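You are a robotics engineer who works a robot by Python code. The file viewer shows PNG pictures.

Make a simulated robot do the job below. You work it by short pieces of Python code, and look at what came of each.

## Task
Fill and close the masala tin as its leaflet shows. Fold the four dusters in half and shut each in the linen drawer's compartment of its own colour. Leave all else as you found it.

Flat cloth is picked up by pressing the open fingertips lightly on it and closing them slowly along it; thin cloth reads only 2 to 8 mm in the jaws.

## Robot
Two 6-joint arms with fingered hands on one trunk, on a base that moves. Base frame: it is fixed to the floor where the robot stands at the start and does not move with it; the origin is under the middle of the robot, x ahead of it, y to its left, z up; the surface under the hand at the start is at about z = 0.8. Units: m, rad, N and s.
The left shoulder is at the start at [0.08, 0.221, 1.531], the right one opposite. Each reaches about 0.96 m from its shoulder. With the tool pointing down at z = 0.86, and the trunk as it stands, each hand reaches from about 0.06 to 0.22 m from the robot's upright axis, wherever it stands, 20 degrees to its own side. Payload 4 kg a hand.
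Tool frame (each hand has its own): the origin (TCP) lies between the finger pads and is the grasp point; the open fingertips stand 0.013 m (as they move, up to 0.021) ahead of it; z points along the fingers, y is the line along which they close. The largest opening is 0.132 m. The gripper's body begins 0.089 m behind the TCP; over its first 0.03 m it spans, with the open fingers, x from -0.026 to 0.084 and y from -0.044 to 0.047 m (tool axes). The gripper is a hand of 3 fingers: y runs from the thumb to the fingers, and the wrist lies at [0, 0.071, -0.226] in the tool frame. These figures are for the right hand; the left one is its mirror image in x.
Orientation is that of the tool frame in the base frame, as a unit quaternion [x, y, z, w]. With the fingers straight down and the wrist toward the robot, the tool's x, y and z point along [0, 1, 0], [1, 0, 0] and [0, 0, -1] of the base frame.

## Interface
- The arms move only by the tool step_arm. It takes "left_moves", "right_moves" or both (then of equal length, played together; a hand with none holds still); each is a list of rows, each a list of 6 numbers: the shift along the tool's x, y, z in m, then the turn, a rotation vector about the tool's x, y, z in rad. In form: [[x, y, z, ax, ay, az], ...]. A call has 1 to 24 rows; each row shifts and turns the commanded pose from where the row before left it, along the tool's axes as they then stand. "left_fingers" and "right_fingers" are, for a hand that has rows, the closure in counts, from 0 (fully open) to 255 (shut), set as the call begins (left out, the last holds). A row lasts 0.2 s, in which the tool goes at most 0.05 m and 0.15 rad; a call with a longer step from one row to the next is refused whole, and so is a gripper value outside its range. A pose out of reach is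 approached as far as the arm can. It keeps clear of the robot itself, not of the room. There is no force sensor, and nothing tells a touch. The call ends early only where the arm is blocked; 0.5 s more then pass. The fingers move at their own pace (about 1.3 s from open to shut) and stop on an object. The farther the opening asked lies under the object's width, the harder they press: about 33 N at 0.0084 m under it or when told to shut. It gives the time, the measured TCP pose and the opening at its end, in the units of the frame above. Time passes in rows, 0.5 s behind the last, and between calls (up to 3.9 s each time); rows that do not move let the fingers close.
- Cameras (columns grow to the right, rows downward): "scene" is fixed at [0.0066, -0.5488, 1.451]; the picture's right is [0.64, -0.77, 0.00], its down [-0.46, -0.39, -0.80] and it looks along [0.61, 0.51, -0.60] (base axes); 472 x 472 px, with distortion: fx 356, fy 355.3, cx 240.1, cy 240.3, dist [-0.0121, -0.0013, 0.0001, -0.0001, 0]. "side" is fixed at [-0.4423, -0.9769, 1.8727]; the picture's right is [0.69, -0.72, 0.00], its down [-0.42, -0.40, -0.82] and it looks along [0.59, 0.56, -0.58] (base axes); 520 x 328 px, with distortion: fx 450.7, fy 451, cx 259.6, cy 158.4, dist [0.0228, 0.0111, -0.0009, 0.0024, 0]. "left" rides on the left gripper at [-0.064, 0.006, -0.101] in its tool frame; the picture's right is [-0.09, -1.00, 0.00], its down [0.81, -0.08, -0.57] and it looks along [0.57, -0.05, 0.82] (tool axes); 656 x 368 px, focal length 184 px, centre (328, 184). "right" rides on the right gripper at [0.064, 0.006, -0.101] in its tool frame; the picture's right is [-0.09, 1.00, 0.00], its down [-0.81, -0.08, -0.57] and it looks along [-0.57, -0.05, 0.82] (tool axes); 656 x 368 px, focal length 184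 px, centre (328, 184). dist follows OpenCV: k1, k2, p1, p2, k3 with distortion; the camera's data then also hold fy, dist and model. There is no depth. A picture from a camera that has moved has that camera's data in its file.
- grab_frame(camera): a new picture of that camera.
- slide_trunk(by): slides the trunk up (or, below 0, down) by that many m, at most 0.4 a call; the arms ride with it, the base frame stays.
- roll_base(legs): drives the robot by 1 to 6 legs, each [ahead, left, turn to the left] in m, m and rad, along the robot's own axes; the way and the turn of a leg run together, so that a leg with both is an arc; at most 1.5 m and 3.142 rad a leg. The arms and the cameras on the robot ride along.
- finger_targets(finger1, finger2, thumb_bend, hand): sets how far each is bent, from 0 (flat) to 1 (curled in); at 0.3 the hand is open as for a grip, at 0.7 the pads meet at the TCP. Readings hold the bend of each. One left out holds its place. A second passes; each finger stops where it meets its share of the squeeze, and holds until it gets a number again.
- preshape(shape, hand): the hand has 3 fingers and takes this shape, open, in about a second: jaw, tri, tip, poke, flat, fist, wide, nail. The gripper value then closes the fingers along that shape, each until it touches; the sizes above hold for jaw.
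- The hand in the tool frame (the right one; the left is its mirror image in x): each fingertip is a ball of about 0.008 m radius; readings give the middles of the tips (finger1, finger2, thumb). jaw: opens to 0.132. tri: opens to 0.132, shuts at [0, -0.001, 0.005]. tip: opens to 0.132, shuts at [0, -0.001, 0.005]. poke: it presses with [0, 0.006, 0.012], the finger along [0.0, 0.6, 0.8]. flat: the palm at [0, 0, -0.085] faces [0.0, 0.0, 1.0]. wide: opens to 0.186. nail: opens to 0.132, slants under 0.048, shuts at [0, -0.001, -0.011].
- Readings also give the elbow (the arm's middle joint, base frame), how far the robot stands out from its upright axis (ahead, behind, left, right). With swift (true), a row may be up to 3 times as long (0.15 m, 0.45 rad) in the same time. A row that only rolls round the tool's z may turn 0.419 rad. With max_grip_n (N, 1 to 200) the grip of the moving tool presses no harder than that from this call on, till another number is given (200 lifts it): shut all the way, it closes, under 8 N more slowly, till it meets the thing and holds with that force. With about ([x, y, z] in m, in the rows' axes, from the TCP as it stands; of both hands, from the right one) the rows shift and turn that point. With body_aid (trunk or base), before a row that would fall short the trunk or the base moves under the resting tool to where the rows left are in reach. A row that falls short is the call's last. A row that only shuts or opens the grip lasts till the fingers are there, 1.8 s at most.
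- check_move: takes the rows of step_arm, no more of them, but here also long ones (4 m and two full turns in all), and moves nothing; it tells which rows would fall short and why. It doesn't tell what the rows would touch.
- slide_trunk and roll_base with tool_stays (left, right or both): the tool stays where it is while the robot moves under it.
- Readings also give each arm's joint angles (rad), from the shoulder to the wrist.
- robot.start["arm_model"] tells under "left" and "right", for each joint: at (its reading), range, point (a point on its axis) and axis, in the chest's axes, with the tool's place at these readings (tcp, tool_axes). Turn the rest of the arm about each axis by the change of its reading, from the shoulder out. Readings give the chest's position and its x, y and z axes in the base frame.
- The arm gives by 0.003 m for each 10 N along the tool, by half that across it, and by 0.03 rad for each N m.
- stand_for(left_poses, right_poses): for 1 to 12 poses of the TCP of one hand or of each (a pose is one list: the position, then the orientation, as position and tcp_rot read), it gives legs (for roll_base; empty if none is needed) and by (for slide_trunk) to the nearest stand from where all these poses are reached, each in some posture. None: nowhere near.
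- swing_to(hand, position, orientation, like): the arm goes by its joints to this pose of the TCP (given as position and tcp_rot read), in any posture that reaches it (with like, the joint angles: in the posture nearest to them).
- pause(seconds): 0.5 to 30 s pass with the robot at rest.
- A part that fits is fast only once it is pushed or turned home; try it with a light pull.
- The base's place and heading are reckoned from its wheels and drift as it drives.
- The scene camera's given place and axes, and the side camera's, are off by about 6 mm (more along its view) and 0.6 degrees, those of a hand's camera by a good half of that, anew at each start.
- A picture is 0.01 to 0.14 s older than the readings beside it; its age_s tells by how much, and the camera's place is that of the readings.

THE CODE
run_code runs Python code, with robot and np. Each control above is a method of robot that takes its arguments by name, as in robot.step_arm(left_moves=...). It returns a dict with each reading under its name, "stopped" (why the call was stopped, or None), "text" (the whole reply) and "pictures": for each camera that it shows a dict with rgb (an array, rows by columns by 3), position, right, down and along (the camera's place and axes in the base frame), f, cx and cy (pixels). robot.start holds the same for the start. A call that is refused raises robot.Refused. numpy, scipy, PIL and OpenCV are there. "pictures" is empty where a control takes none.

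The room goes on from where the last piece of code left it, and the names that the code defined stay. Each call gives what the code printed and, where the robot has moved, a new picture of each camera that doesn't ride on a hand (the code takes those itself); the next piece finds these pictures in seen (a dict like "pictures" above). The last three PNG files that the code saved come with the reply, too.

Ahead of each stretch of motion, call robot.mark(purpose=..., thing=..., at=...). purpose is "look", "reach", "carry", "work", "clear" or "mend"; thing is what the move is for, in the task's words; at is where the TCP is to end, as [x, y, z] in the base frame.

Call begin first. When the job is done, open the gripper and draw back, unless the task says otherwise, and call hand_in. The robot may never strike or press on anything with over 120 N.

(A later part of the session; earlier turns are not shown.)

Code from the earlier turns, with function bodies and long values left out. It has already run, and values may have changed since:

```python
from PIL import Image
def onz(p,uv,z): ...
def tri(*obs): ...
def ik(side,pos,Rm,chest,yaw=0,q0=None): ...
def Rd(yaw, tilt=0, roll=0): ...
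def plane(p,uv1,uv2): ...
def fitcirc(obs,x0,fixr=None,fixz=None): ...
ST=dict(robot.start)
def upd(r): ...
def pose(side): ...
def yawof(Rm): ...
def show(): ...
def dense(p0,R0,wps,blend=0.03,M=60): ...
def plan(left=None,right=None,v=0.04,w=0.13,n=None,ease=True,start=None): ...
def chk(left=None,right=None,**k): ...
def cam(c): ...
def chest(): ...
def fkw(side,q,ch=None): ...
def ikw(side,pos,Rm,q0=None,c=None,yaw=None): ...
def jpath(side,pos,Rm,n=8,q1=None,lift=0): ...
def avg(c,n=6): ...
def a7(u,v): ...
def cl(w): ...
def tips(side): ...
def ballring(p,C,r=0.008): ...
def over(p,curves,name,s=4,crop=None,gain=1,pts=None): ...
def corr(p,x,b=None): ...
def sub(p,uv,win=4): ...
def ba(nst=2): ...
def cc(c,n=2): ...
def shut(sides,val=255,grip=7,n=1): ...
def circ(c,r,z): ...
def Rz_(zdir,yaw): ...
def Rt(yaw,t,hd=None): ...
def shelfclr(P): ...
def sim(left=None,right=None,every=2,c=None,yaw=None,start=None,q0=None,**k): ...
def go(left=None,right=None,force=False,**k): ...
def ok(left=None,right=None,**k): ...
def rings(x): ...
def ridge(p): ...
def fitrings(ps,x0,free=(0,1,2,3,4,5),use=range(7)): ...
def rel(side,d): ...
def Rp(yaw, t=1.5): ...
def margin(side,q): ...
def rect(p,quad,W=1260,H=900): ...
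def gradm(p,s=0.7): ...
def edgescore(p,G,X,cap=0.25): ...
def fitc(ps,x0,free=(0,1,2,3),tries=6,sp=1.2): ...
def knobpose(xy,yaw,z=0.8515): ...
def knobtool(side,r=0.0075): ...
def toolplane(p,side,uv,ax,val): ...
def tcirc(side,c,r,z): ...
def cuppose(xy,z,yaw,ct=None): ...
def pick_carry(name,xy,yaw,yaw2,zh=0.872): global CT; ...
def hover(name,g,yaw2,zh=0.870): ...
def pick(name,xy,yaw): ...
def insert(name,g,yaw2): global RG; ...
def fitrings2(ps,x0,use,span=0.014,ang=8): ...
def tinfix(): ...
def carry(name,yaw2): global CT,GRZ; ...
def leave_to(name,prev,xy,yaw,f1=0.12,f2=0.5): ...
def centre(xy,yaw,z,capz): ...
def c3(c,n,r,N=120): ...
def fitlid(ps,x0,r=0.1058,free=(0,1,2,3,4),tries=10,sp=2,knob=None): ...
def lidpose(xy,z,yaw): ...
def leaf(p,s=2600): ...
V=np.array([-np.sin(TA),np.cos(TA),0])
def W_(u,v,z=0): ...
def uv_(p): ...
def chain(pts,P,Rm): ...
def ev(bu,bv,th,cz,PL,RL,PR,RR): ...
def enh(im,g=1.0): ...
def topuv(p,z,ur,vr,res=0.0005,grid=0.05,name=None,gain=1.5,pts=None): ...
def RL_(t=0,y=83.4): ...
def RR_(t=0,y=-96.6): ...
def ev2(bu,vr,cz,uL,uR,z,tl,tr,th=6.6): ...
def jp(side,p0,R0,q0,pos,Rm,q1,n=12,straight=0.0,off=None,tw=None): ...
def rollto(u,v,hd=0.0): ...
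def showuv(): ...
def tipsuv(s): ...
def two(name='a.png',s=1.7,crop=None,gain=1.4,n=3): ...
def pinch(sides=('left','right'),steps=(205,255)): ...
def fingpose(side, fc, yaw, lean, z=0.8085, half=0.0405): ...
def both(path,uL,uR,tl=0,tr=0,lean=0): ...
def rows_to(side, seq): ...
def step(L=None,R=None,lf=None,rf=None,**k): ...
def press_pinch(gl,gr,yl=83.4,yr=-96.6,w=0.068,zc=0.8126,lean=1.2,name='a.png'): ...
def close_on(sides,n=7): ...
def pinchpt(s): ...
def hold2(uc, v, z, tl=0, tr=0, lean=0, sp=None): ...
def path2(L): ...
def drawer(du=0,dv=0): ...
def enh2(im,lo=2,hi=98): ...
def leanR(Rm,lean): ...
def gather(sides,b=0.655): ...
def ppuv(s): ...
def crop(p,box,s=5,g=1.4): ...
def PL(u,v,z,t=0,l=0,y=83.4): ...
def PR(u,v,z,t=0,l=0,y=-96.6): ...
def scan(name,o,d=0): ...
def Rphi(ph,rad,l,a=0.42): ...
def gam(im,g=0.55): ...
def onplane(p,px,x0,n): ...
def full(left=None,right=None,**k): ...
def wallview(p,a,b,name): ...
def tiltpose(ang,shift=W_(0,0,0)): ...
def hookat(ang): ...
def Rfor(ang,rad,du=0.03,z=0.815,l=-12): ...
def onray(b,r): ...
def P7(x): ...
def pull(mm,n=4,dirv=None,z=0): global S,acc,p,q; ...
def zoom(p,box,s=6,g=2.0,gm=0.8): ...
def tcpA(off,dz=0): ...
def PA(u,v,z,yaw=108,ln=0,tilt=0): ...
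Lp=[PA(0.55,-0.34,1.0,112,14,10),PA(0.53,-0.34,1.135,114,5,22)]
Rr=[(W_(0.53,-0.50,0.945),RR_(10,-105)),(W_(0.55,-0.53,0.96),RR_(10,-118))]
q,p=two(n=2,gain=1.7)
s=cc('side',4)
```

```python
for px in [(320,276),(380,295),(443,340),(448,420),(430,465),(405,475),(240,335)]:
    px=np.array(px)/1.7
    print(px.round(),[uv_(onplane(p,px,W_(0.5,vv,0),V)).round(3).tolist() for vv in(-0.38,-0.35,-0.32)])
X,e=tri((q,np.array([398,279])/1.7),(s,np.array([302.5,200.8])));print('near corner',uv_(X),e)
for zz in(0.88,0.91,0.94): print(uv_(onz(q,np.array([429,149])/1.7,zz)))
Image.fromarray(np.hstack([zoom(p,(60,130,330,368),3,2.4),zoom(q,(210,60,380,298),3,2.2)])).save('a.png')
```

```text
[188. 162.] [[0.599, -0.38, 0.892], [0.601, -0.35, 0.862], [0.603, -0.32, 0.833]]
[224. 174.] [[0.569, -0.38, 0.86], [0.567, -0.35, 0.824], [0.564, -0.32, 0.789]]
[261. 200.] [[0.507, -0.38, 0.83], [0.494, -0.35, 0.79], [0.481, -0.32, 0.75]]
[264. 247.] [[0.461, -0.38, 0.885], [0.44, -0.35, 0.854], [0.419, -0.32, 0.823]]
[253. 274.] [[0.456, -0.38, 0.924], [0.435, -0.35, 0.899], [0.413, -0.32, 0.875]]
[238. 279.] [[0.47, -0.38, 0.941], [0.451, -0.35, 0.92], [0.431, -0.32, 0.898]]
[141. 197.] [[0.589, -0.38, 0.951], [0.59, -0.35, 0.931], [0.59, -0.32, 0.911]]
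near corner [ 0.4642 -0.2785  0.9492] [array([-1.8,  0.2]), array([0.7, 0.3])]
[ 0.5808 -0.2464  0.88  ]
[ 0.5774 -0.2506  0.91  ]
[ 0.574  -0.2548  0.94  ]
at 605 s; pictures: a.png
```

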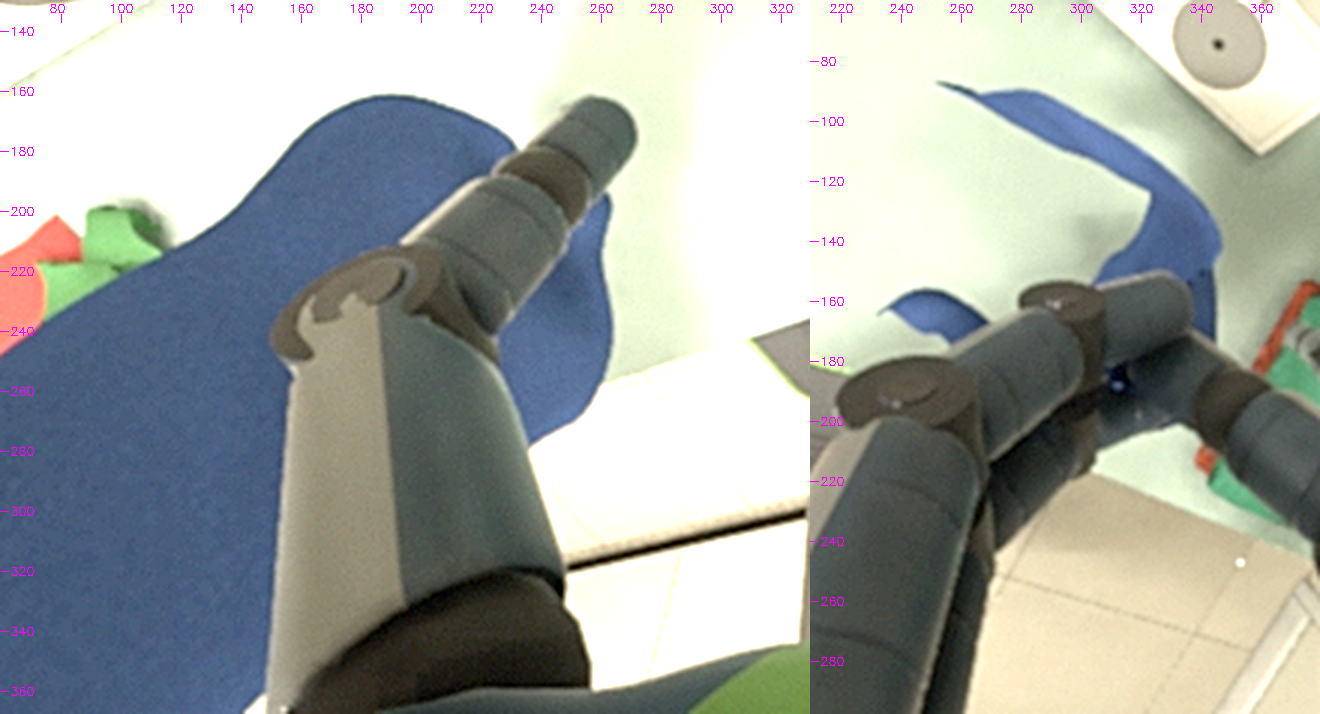

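```python
T0=np.array([0.405,-0.130]);eA=np.array([np.cos(np.radians(-50)),np.sin(np.radians(-50))])
def TA(s_,z,yaw=146,ln=8,tilt=12): c=T0+s_*eA;return PA(c[0],c[1],z,yaw,ln,tilt)
L1=[PA(0.48,-0.27,1.165,124,6,20),TA(-0.05,1.155,146,8,15)]
L2=[TA(-0.02,1.125,146,8,15),TA(0.03,1.09),TA(0.10,1.035),TA(0.18,0.96),TA(0.26,0.885,146,8,8),TA(0.305,0.84,146,6,5),TA(0.325,0.818,146,5,4)]
print(ok(L1,None));print(ok(L1+L2,None))
sim(L1+L2,[pose('right')],every=2)
```

```text
left hand would fall short: row 7, 8, 9 (row 7: joint 3 at its end (1 is at the shoulder); short by 0.032 m and 0.052 rad; the last pose is in reach with the trunk moved 
left hand would fall short: row 7, 8, 18, 20 (row 7: joint 3 at its end (1 is at the shoulder); short by 0.03 m and 0.052 rad; no clear posture reaches the last pose from
l 0 [ 0.486 -0.4    1.136] q [-0.65  0.47  1.96  0.27 -1.43  2.55] e 0.000 wr [ 0.37 -0.31  1.32] el [ 0.16 -0.16  1.09] shelf 0.161
l 2 [ 0.461 -0.353  1.155] q [-0.6   0.41  2.14  0.25 -1.52  2.65] e 0.000 wr [ 0.34 -0.26  1.34] el [ 0.15 -0.15  1.08] shelf 0.183
l 4 [ 0.427 -0.285  1.166] q [-0.51  0.31  2.35  0.24 -1.62  2.75] e 0.000 wr [ 0.3  -0.2   1.35] el [ 0.13 -0.12  1.06] shelf 0.221
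l 6 [ 0.394 -0.214  1.162] q [-0.37  0.2   2.53  0.27 -1.67  2.81] e 0.000 wr [ 0.26 -0.14  1.34] el [ 0.1  -0.08  1.05] shelf 0.261
l 7 [ 0.378 -0.178  1.16 ] q [-0.28  0.18  2.57  0.32 -1.72  2.84] e 0.011 wr [ 0.26 -0.11  1.35] el [ 0.1  -0.07  1.04] shelf 0.280
l 8 [ 0.362 -0.143  1.158] q [-0.15  0.19  2.57  0.41 -1.79  2.87] e 0.028 wr [ 0.27 -0.08  1.35] el [ 0.1  -0.06  1.05] shelf 0.300
l 9 [ 0.369 -0.15   1.138] q [-0.19  0.1   2.57  0.34 -1.67  2.85] e 0.019 wr [ 0.26 -0.09  1.32] el [ 0.07 -0.06  1.04] shelf 0.296
l 10 [ 0.385 -0.175  1.114] q [-0.29  0.02  2.54  0.24 -1.53  2.87] e 0.000 wr [ 0.25 -0.11  1.3 ] el [ 0.04 -0.06  1.03] shelf 0.280
l 12 [ 0.42  -0.227  1.067] q [-0.42  0.05  2.33  0.14 -1.37  2.92] e 0.000 wr [ 0.29 -0.17  1.26] el [ 0.05 -0.07  1.03] shelf 0.258
l 14 [ 0.453 -0.277  1.017] q [-0.51  0.09  2.11  0.06 -1.17  2.98] e 0.000 wr [ 0.33 -0.22  1.21] el [ 0.06 -0.08  1.04] shelf 0.257
l 16 [ 0.484 -0.325  0.963] q [-0.57  0.15  1.86  0.03 -0.98  3.  ] e 0.005 wr [ 0.36 -0.26  1.15] el [ 0.08 -0.1   1.04] shelf 0.271
l 17 [ 0.5   -0.349  0.936] q [-0.58  0.21  1.71  0.04 -0.91  3.  ] e 0.009 wr [ 0.38 -0.28  1.13] el [ 0.1  -0.11  1.05] shelf 0.274
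l 18 [ 0.516 -0.372  0.91 ] q [-0.6   0.28  1.54  0.05 -0.84  3.  ] e 0.012 wr [ 0.4  -0.3   1.11] el [ 0.12 -0.12  1.06] shelf 0.274
l 19 [ 0.532 -0.396  0.883] q [-0.61  0.36  1.36  0.07 -0.76  3.  ] e 0.014 wr [ 0.43 -0.32  1.08] el [ 0.14 -0.14  1.07] shelf 0.274
l 20 [ 0.547 -0.419  0.855] q [-0.68  0.48  1.11 -0.17 -0.69 -3.  ] e 0.011 wr [ 0.44 -0.37  1.06] el [ 0.16 -0.17  1.09] shelf 0.283
l 21 [ 0.559 -0.437  0.833] q [-0.68  0.59  0.87 -0.15 -0.6  -3.  ] e 0.007 wr [ 0.46 -0.39  1.04] el [ 0.19 -0.19  1.12] shelf 0.286
l 22 [ 0.565 -0.446  0.821] q [-0.68  0.67  0.7  -0.15 -0.53 -3.  ] e 0.005 wr [ 0.47 -0.4   1.03] el [ 0.21 -0.2   1.14] shelf 0.290
r 0 [ 0.485 -0.589  0.959] q [ 0.42  0.19  1.88  0.75 -1.74  1.88] e 0.000 wr [ 0.41 -0.65  1.18] el [ 0.12 -0.53  1.04] shelf 0.191
r 2 [ 0.485 -0.589  0.959] q [ 0.42  0.19  1.88  0.75 -1.74  1.88] e 0.000 wr [ 0.41 -0.65  1.18] el [ 0.12 -0.53  1.04] shelf 0.191
r 4 [ 0.485 -0.589  0.959] q [ 0.42  0.19  1.88  0.75 -1.74  1.88] e 0.000 wr [ 0.41 -0.65  1.18] el [ 0.12 -0.53  1.04] shelf 0.191
r 6 [ 0.485 -0.589  0.959] q [ 0.42  0.19  1.88  0.75 -1.74  1.88] e 0.000 wr [ 0.41 -0.65  1.18] el [ 0.12 -0.53  1.04] shelf 0.191
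r 8 [ 0.485 -0.589  0.959] q [ 0.42  0.19  1.88  0.75 -1.74  1.88] e 0.000 wr [ 0.41 -0.65  1.18] el [ 0.12 -0.53  1.04] shelf 0.191
r 10 [ 0.485 -0.589  0.959] q [ 0.42  0.19  1.88  0.75 -1.74  1.88] e 0.000 wr [ 0.41 -0.65  1.18] el [ 0.12 -0.53  1.04] shelf 0.191
r 12 [ 0.485 -0.589  0.959] q [ 0.42  0.19  1.88  0.75 -1.74  1.88] e 0.000 wr [ 0.41 -0.65  1.18] el [ 0.12 -0.53  1.04] shelf 0.191
r 14 [ 0.485 -0.589  0.959] q [ 0.42  0.19  1.88  0.75 -1.74  1.88] e 0.000 wr [ 0.41 -0.65  1.18] el [ 0.12 -0.53  1.04] shelf 0.191
r 16 [ 0.485 -0.589  0.959] q [ 0.42  0.19  1.88  0.75 -1.74  1.88] e 0.000 wr [ 0.41 -0.65  1.18] el [ 0.12 -0.53  1.04] shelf 0.191
r 18 [ 0.485 -0.589  0.959] q [ 0.42  0.19  1.88  0.75 -1.74  1.88] e 0.000 wr [ 0.41 -0.65  1.18] el [ 0.12 -0.53  1.04] shelf 0.191
r 20 [ 0.485 -0.589  0.959] q [ 0.42  0.19  1.88  0.75 -1.74  1.88] e 0.000 wr [ 0.41 -0.65  1.18] el [ 0.12 -0.53  1.04] shelf 0.191
r 22 [ 0.485 -0.589  0.959] q [ 0.42  0.19  1.88  0.75 -1.74  1.88] e 0.000 wr [ 0.41 -0.65  1.18] el [ 0.12 -0.53  1.04] shelf 0.191
arm-arm [0.26 0.28 0.31 0.35 0.37 0.4  0.42 0.43 0.44 0.44 0.43 0.42 0.39 0.36 0.33 0.3  0.27 0.25 0.23 0.22 0.2  0.19 0.19]
at 605 s; pictures: scene, side
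```

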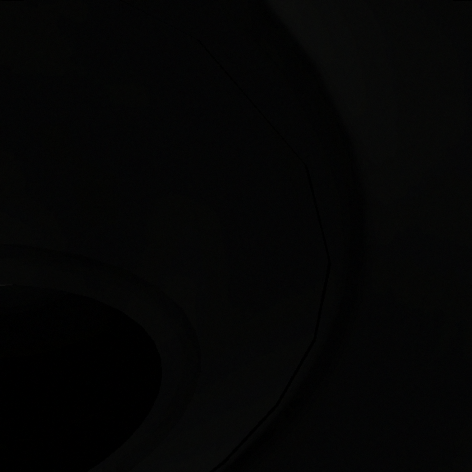

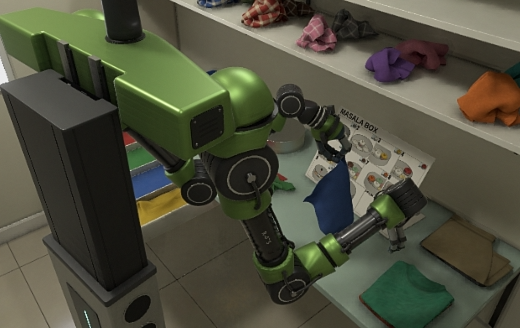

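```python
for yaw,ln,t0 in [(146,12,0),(140,12,2),(140,8,4),(136,8,5)]:
    L1=[PA(0.48,-0.27,1.16,124,8,12),TA(-0.045,1.15,yaw,ln,t0)]
    L2=[TA(-0.02,1.125,yaw,ln,t0),TA(0.03,1.09,yaw,ln,t0),TA(0.10,1.035,yaw,ln,t0),TA(0.18,0.96,yaw,ln,t0),TA(0.26,0.885,yaw,ln,t0),TA(0.305,0.84,yaw,ln,t0),TA(0.325,0.818,yaw,ln,t0)]
    print(yaw,ln,t0,ok(L1+L2,None))
    for x in(L1[-1],L2[3],L2[-1]):
        qq,e,pts=ikw('left',*x);print('   ',np.delete(qq,2).round(2),round(e,3))
```

```text
146 12 0 left hand would fall short: row 8, 16, 18, 20 (row 8: joint 3 at its end (1 is at the shoulder); short by 0.011 m and 0.017 rad; the last pose is in reach with the trunk 
    [-0.13  0.23  2.57  0.43 -1.93  2.97] 0.003
    [-0.53  0.23  1.8   0.13 -1.13  3.  ] 0.006
    [-0.67  0.61  0.78 -0.12 -0.49 -3.  ] 0.007
140 12 2 left hand would fall short: row 8 (row 8: joint 3 at its end (1 is at the shoulder); short by 0.011 m and 0.017 rad; another posture of the arm reaches the last pose; wit
    [-0.09  0.22  2.57  0.54 -1.91  2.9 ] 0.003
    [-0.52  0.21  1.81  0.19 -1.11  2.91] 0.0
    [-0.64  0.59  0.82  0.16 -0.48  2.93] 0.0
140 8 4 every row is in reach
    [-0.12  0.23  2.57  0.49 -1.95  2.89] 0.0
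    [-0.53  0.24  1.8   0.16 -1.15  2.92] 0.0
    [-0.65  0.62  0.78  0.1  -0.51  2.97] 0.0
136 8 5 every row is in reach
    [-0.1   0.23  2.56  0.56 -1.95  2.85] 0.0
    [-0.52  0.23  1.8   0.22 -1.15  2.83] 0.0
    [-0.64  0.61  0.79  0.21 -0.51  2.81] 0.0
at 605 s; pictures: scene, side
```

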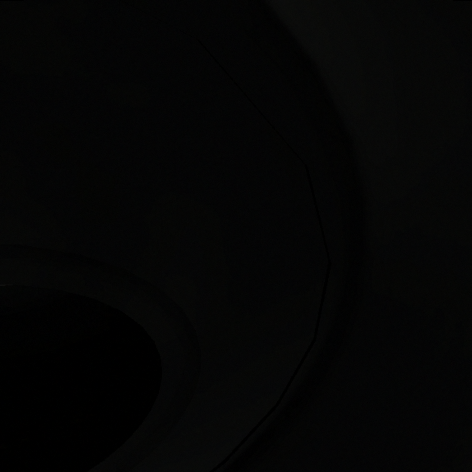

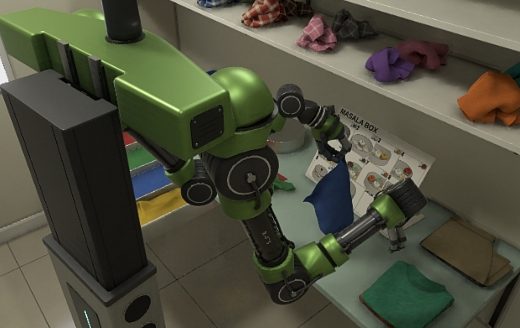

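```python
yaw,ln,t0=139,7,3
L1=[PA(0.48,-0.27,1.16,124,8,12),TA(-0.04,1.15,yaw,ln,t0)]
print(ok(L1,None))
robot.mark(purpose='work',thing='blue duster (spread it)',at=[float(x) for x in TA(0.325,0.818)[0]])
go(L1,None,v=0.028)
q,p=two(n=1,gain=1.5)
s=cc('side',1)
Image.fromarray(zoom(s,(200,100,400,300),4,1.4)).save('b.png')
```

```text
every row is in reach
left 12 rows; at [ 0.3622 -0.1393  1.1557] err mm [-1.7  1.9  2.4] deg 0.3 w 0.0001
at 610 s; pictures: scene, side, a.png, b.png
```

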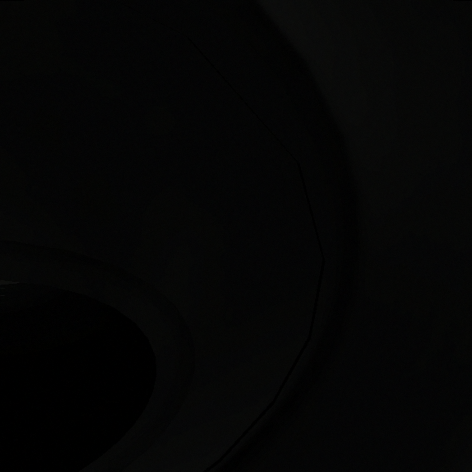

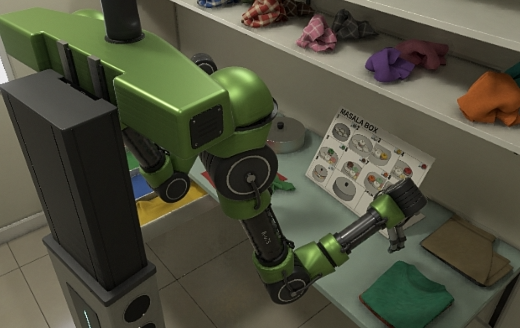

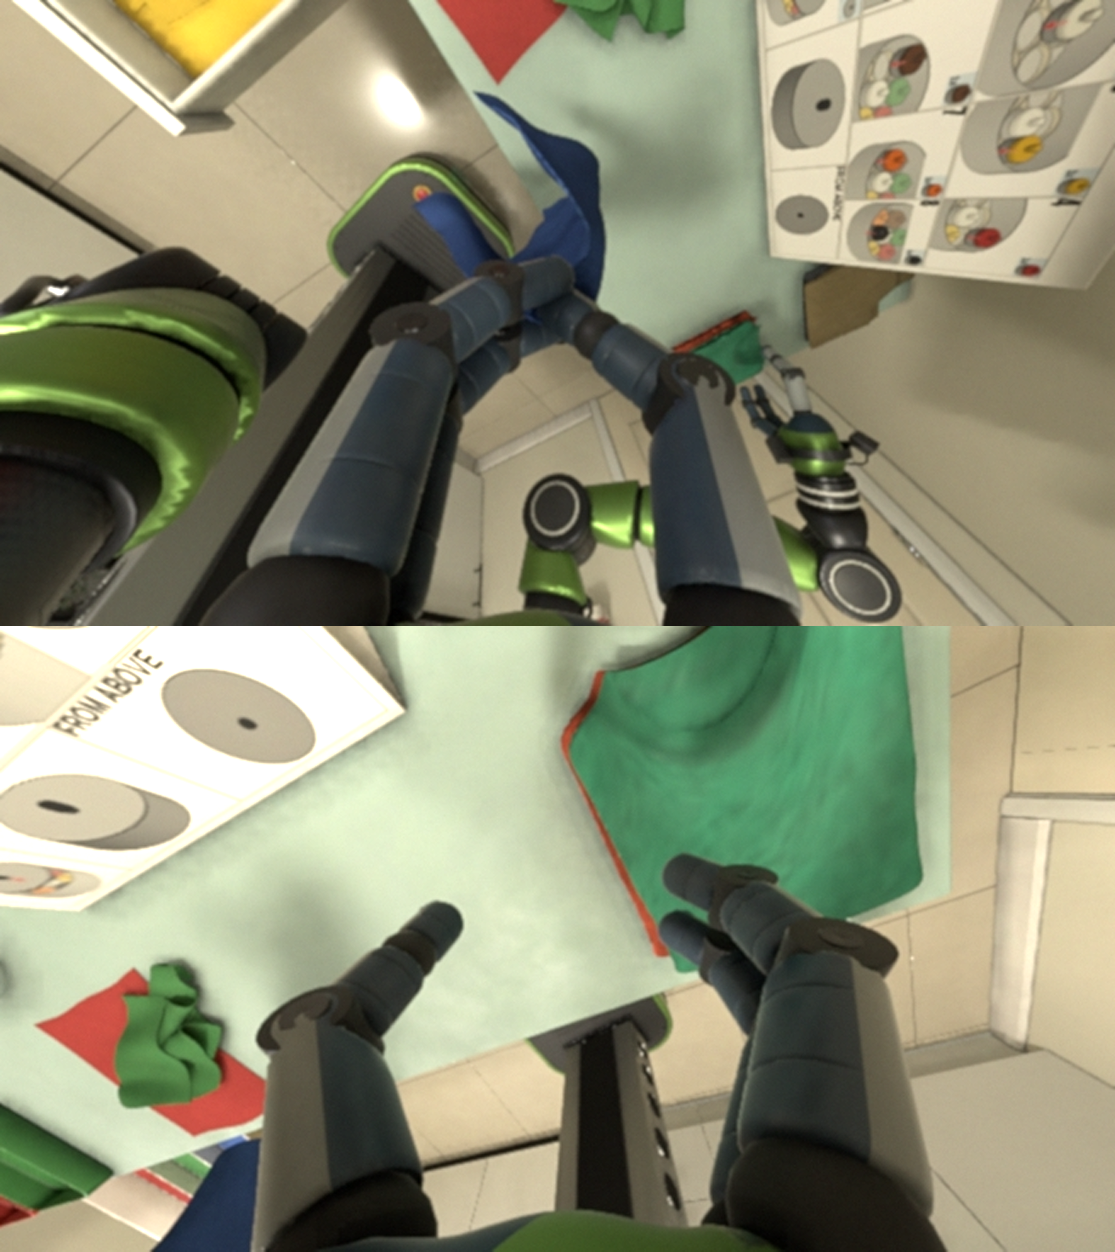

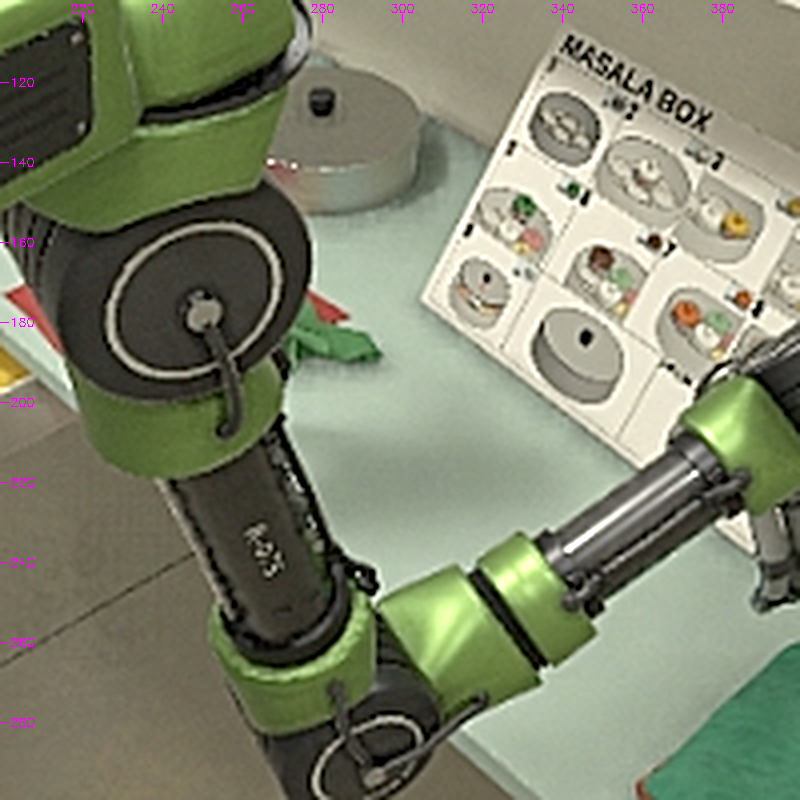

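```python
L2=[TA(-0.015,1.128,yaw,ln,t0),TA(0.035,1.09,yaw,ln,t0),TA(0.10,1.035,yaw,ln,t0),TA(0.18,0.96,yaw,ln,t0),TA(0.26,0.885,yaw,ln,t0),TA(0.30,0.845,yaw,ln,t0)]
print(ok(L2,None))
go(L2,None,v=0.026)
q,p=two(n=2,gain=1.5)
s=cc('side',2)
Image.fromarray(zoom(s,(240,150,420,300),5,1.4)).save('b.png')
```

```text
every row is in reach
left 20 rows; at [ 0.5503 -0.4255  0.8464] err mm [-0.8 -0.5 -1.9] deg 0.4 w 0.0001
at 618 s; pictures: scene, side, a.png, b.png
```

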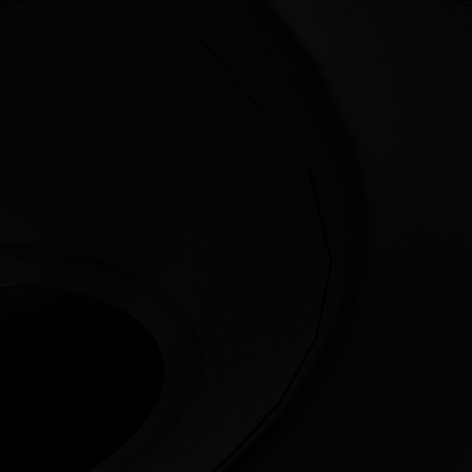

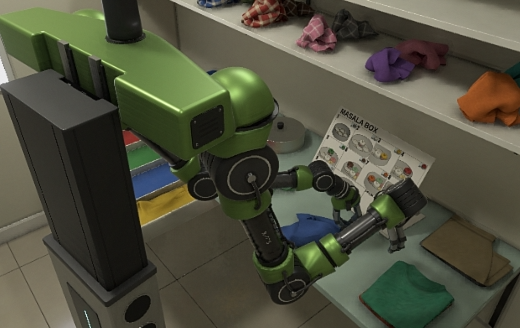

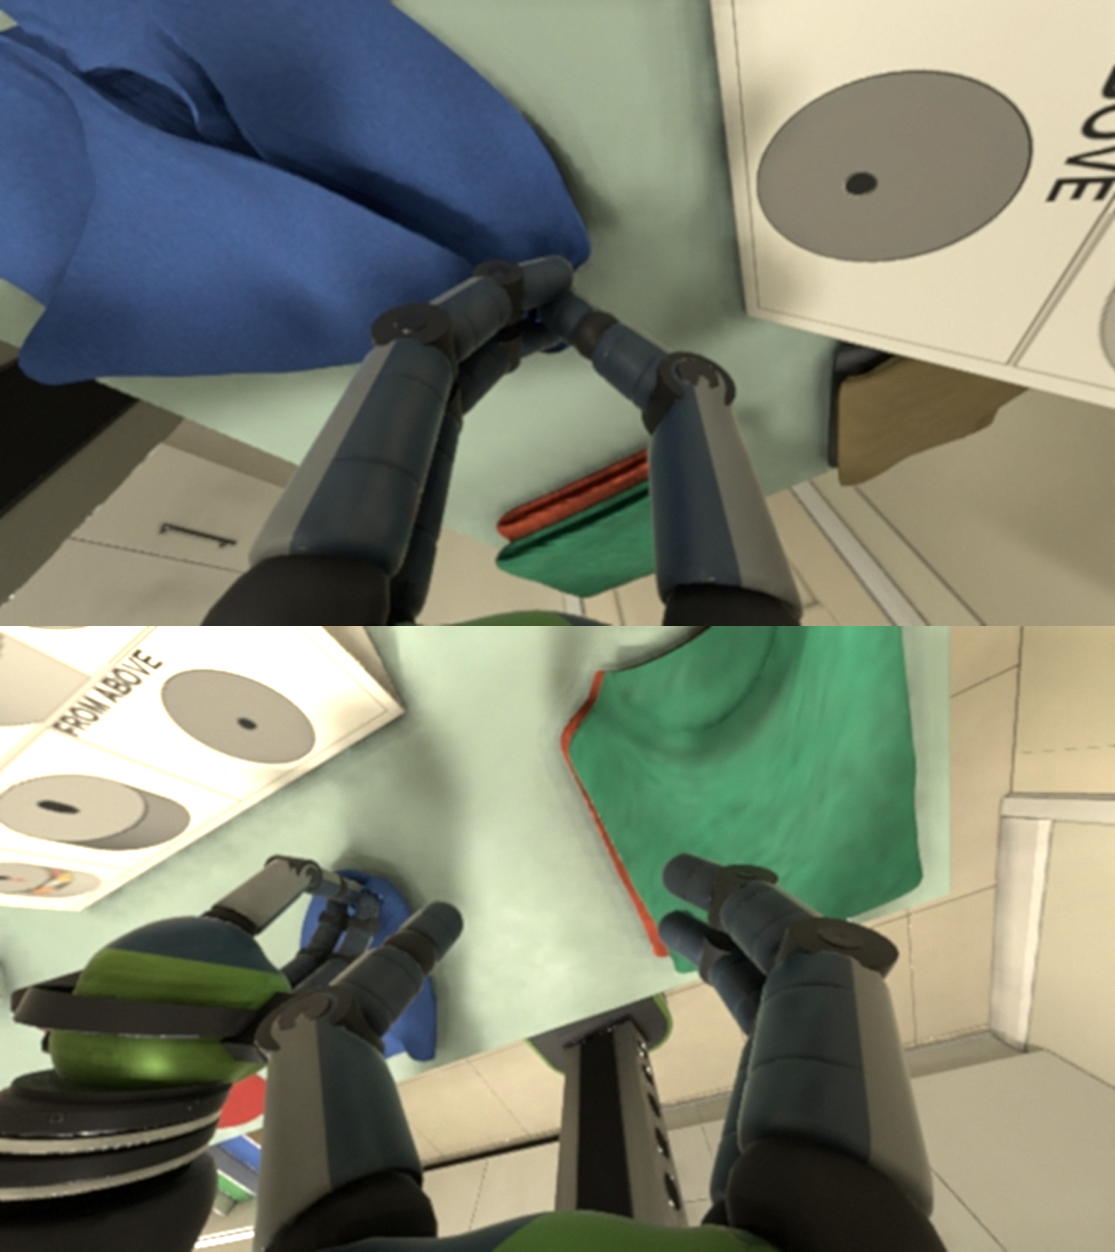

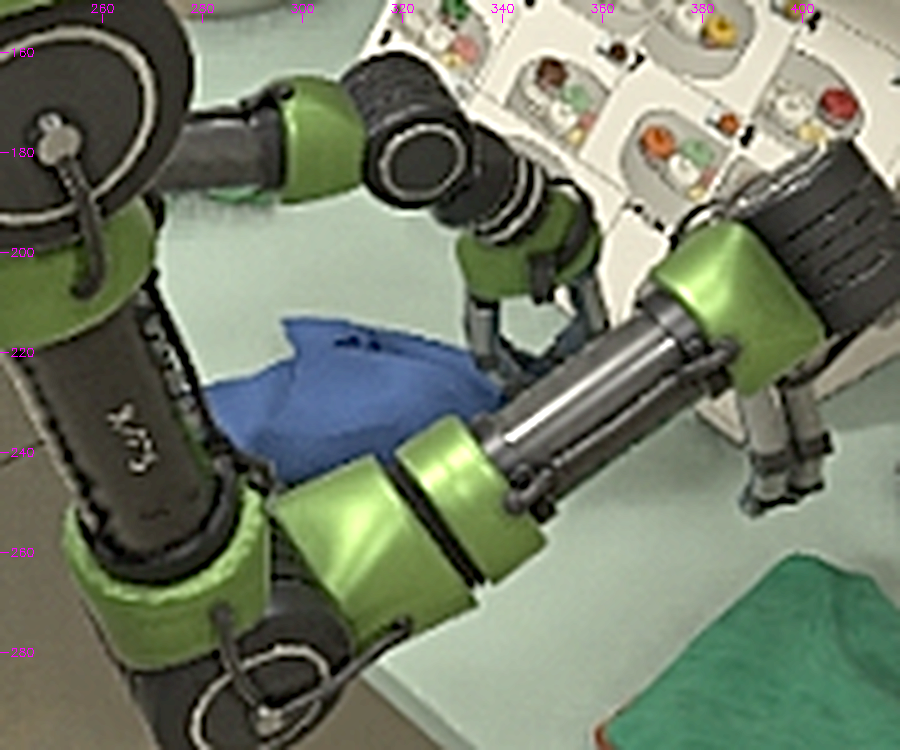

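```python
q=cc('left',6);s=cc('side',6);p=cc('right',4)
Image.fromarray(zoom(q,(0,0,360,240),4,1.9)).save('a.png')
a=topuv(q,0.812,(0.33,0.68),(-0.45,-0.08),res=0.0005,gain=1.8)
b=topuv(s,0.812,(0.33,0.68),(-0.45,-0.08),res=0.0005,gain=1.5)
Image.fromarray(np.hstack([a,b])).save('b.png')
print(ppuv('left'))
```

```text
[ 0.5968 -0.3601  0.8433]
at 618 s; pictures: a.png, b.png
```

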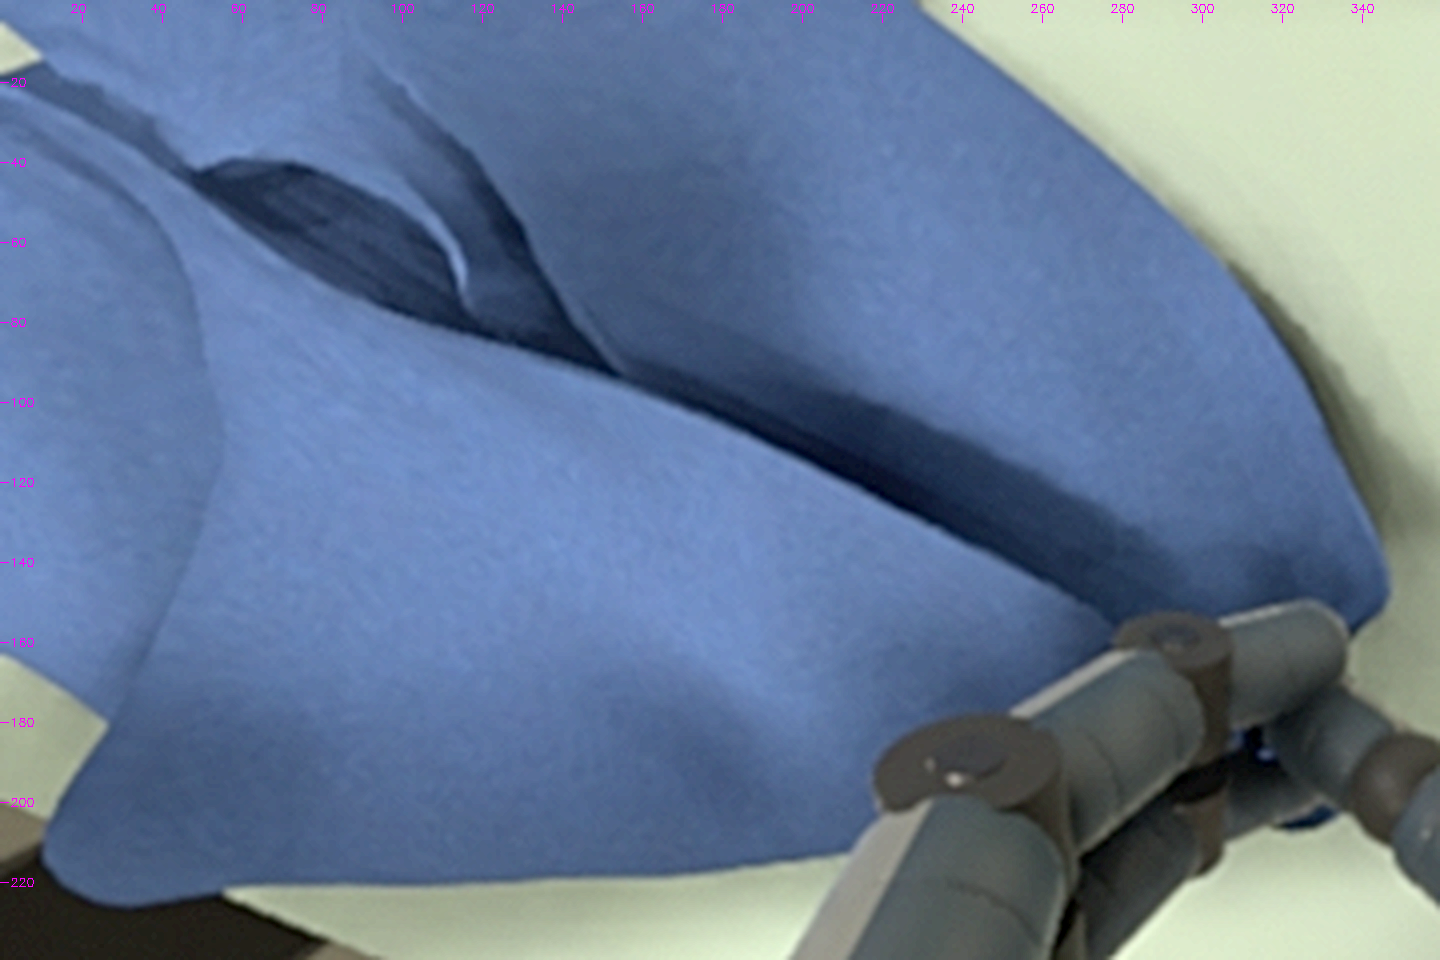

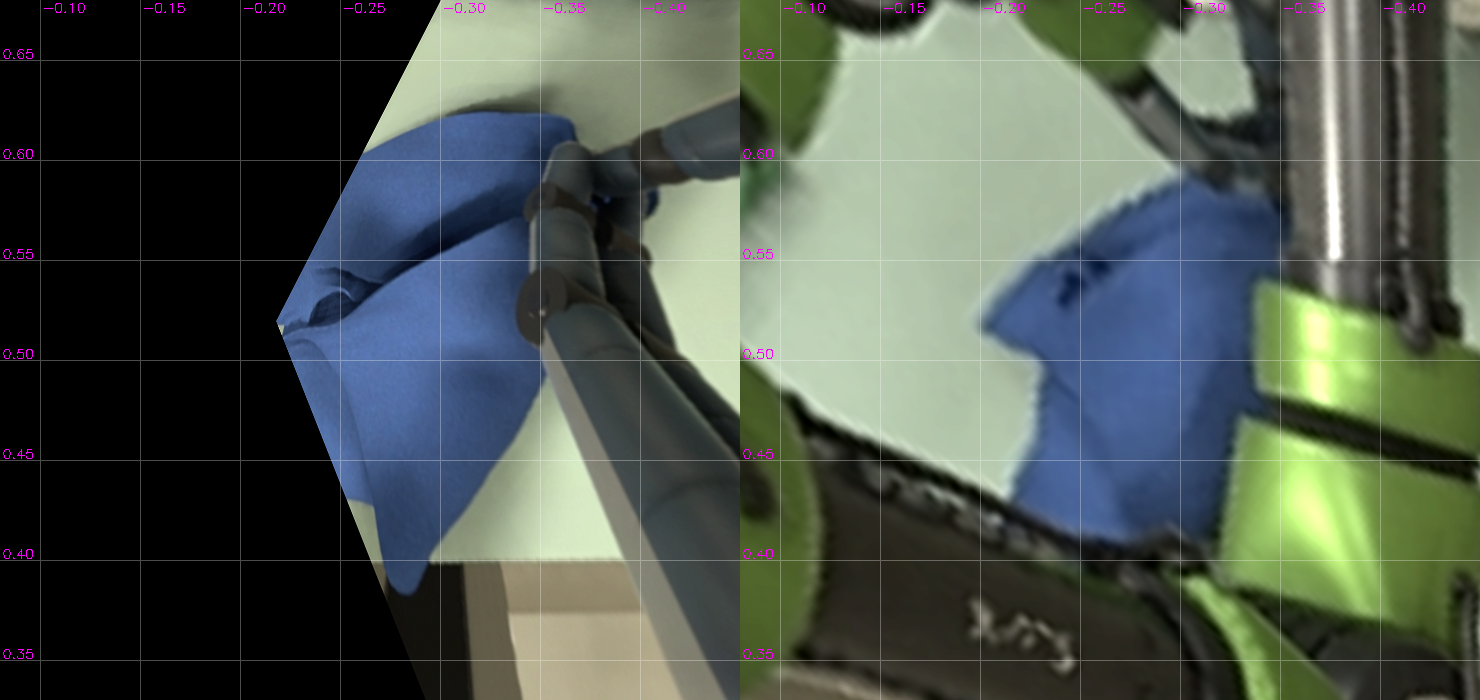

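```python
robot.mark(purpose='clear',thing='blue duster',at=[float(x) for x in W_(0.50,-0.22,0.96)])
La=[TA(0.322,0.822,yaw,ln,t0)]
go(La,None,v=0.02)
Lb=[TA(0.324,0.822,yaw,ln,t0),TA(0.330,0.824,yaw,ln,t0),TA(0.336,0.84,yaw,ln,t0),TA(0.33,0.88,135,ln,t0)]
go(Lb,None,lf=cl(0.04),v=0.012)
q0=cc('left',1)
Lc=[(W_(0.57,-0.31,0.935),Rt(115,8,-20)),(W_(0.51,-0.235,0.96),RL_(12,92))]
print(ok(Lc,None));go(Lc,None,lf=cl(0.05),v=0.03)
q,p=cc('left',4),cc('right',4);s=cc('side',4)
Image.fromarray(np.vstack([over(q,[],None,2,None,1.5),over(p,[],None,2,None,1.4)])).save('a.png')
a=topuv(q,0.808,(0.33,0.68),(-0.45,-0.08),res=0.0005,gain=1.8)
b=topuv(s,0.808,(0.33,0.68),(-0.45,-0.08),res=0.0005,gain=1.5)
Image.fromarray(np.hstack([a,b])).save('b.png')
```

```text
left 3 rows; at [ 0.5659 -0.4434  0.8229] err mm [ 2.7  0.  -2.4] deg 0.3 w 0.0001
left 7 rows; at [ 0.567  -0.4502  0.885 ] err mm [-0.7 -0.2  1.7] deg 0.1 w 0.0407
every row is in reach
left 8 rows; at [ 0.4795 -0.2914  0.9603] err mm [-0.1  0.7  0.3] deg 0.4 w 0.05
at 623 s; pictures: scene, side, a.png, b.png
```

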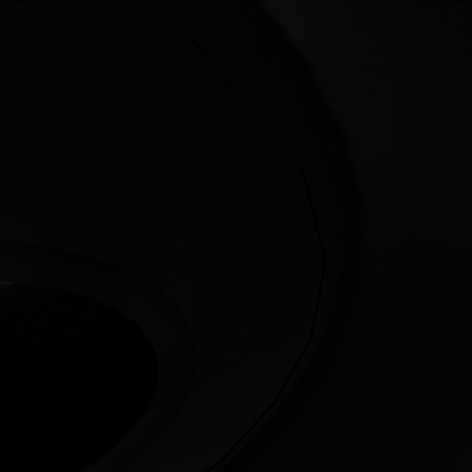

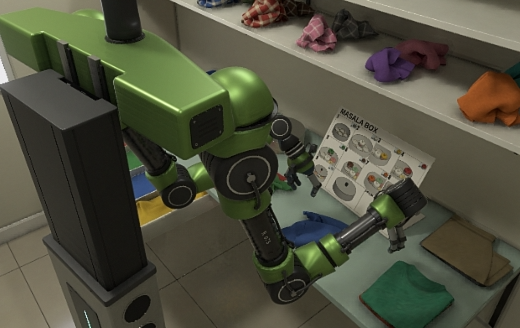

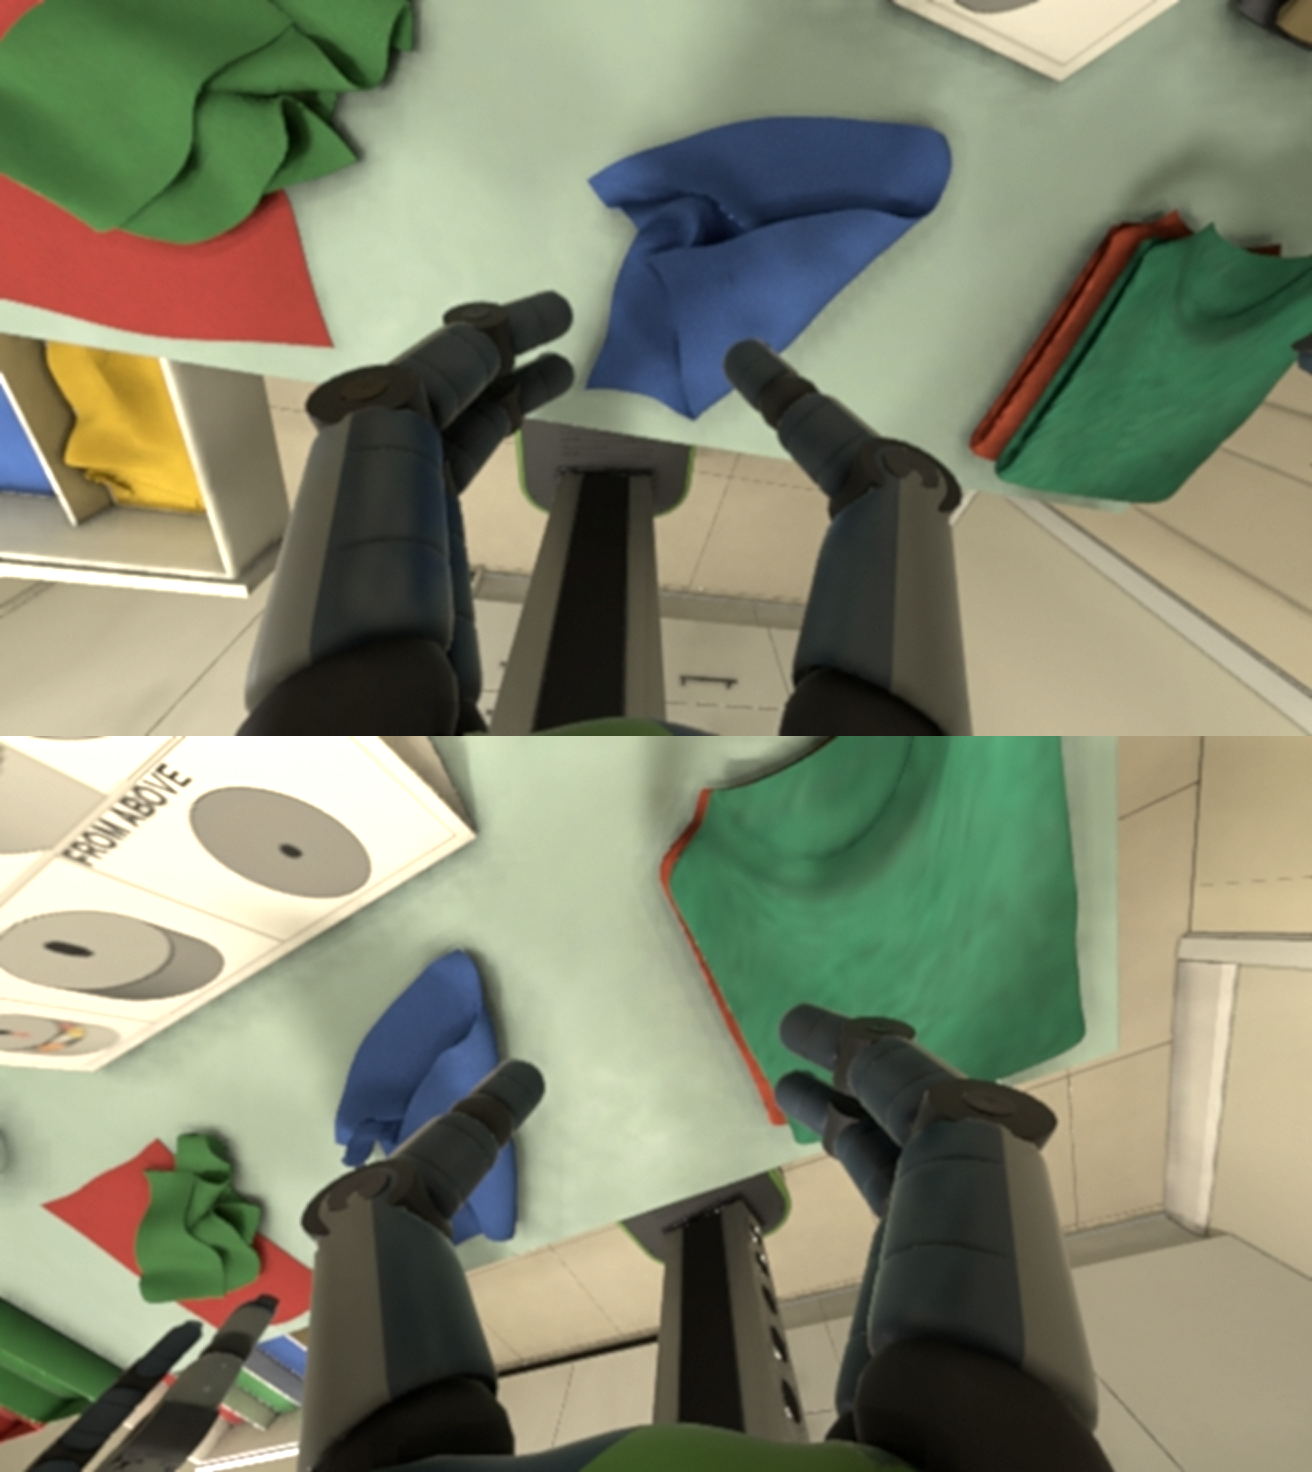

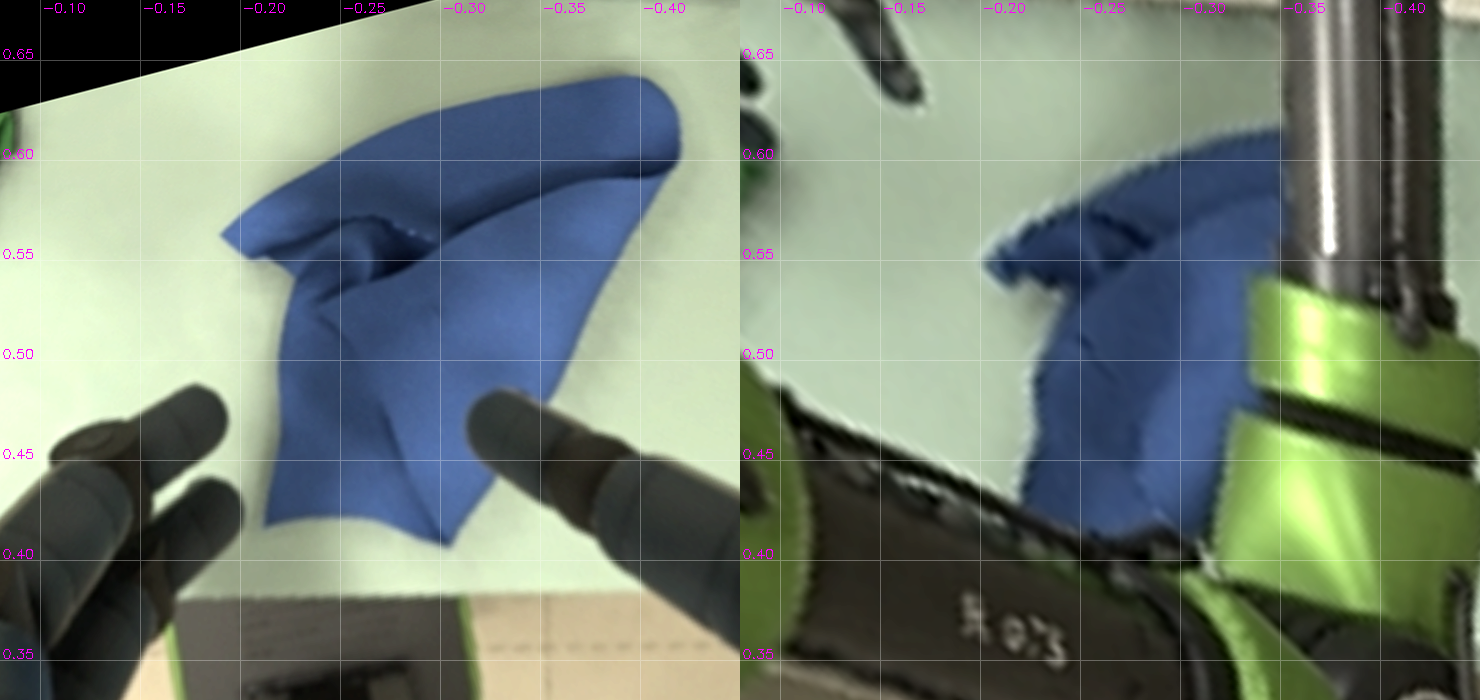

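```python
q=cc('left',8);p=cc('right',6)
Image.fromarray(zoom(q,(280,45,490,220),6,2.0)).save('a.png')
Image.fromarray(zoom(p,(150,95,290,265),6,1.7)).save('b.png')
```

```text
at 623 s; pictures: a.png, b.png
```

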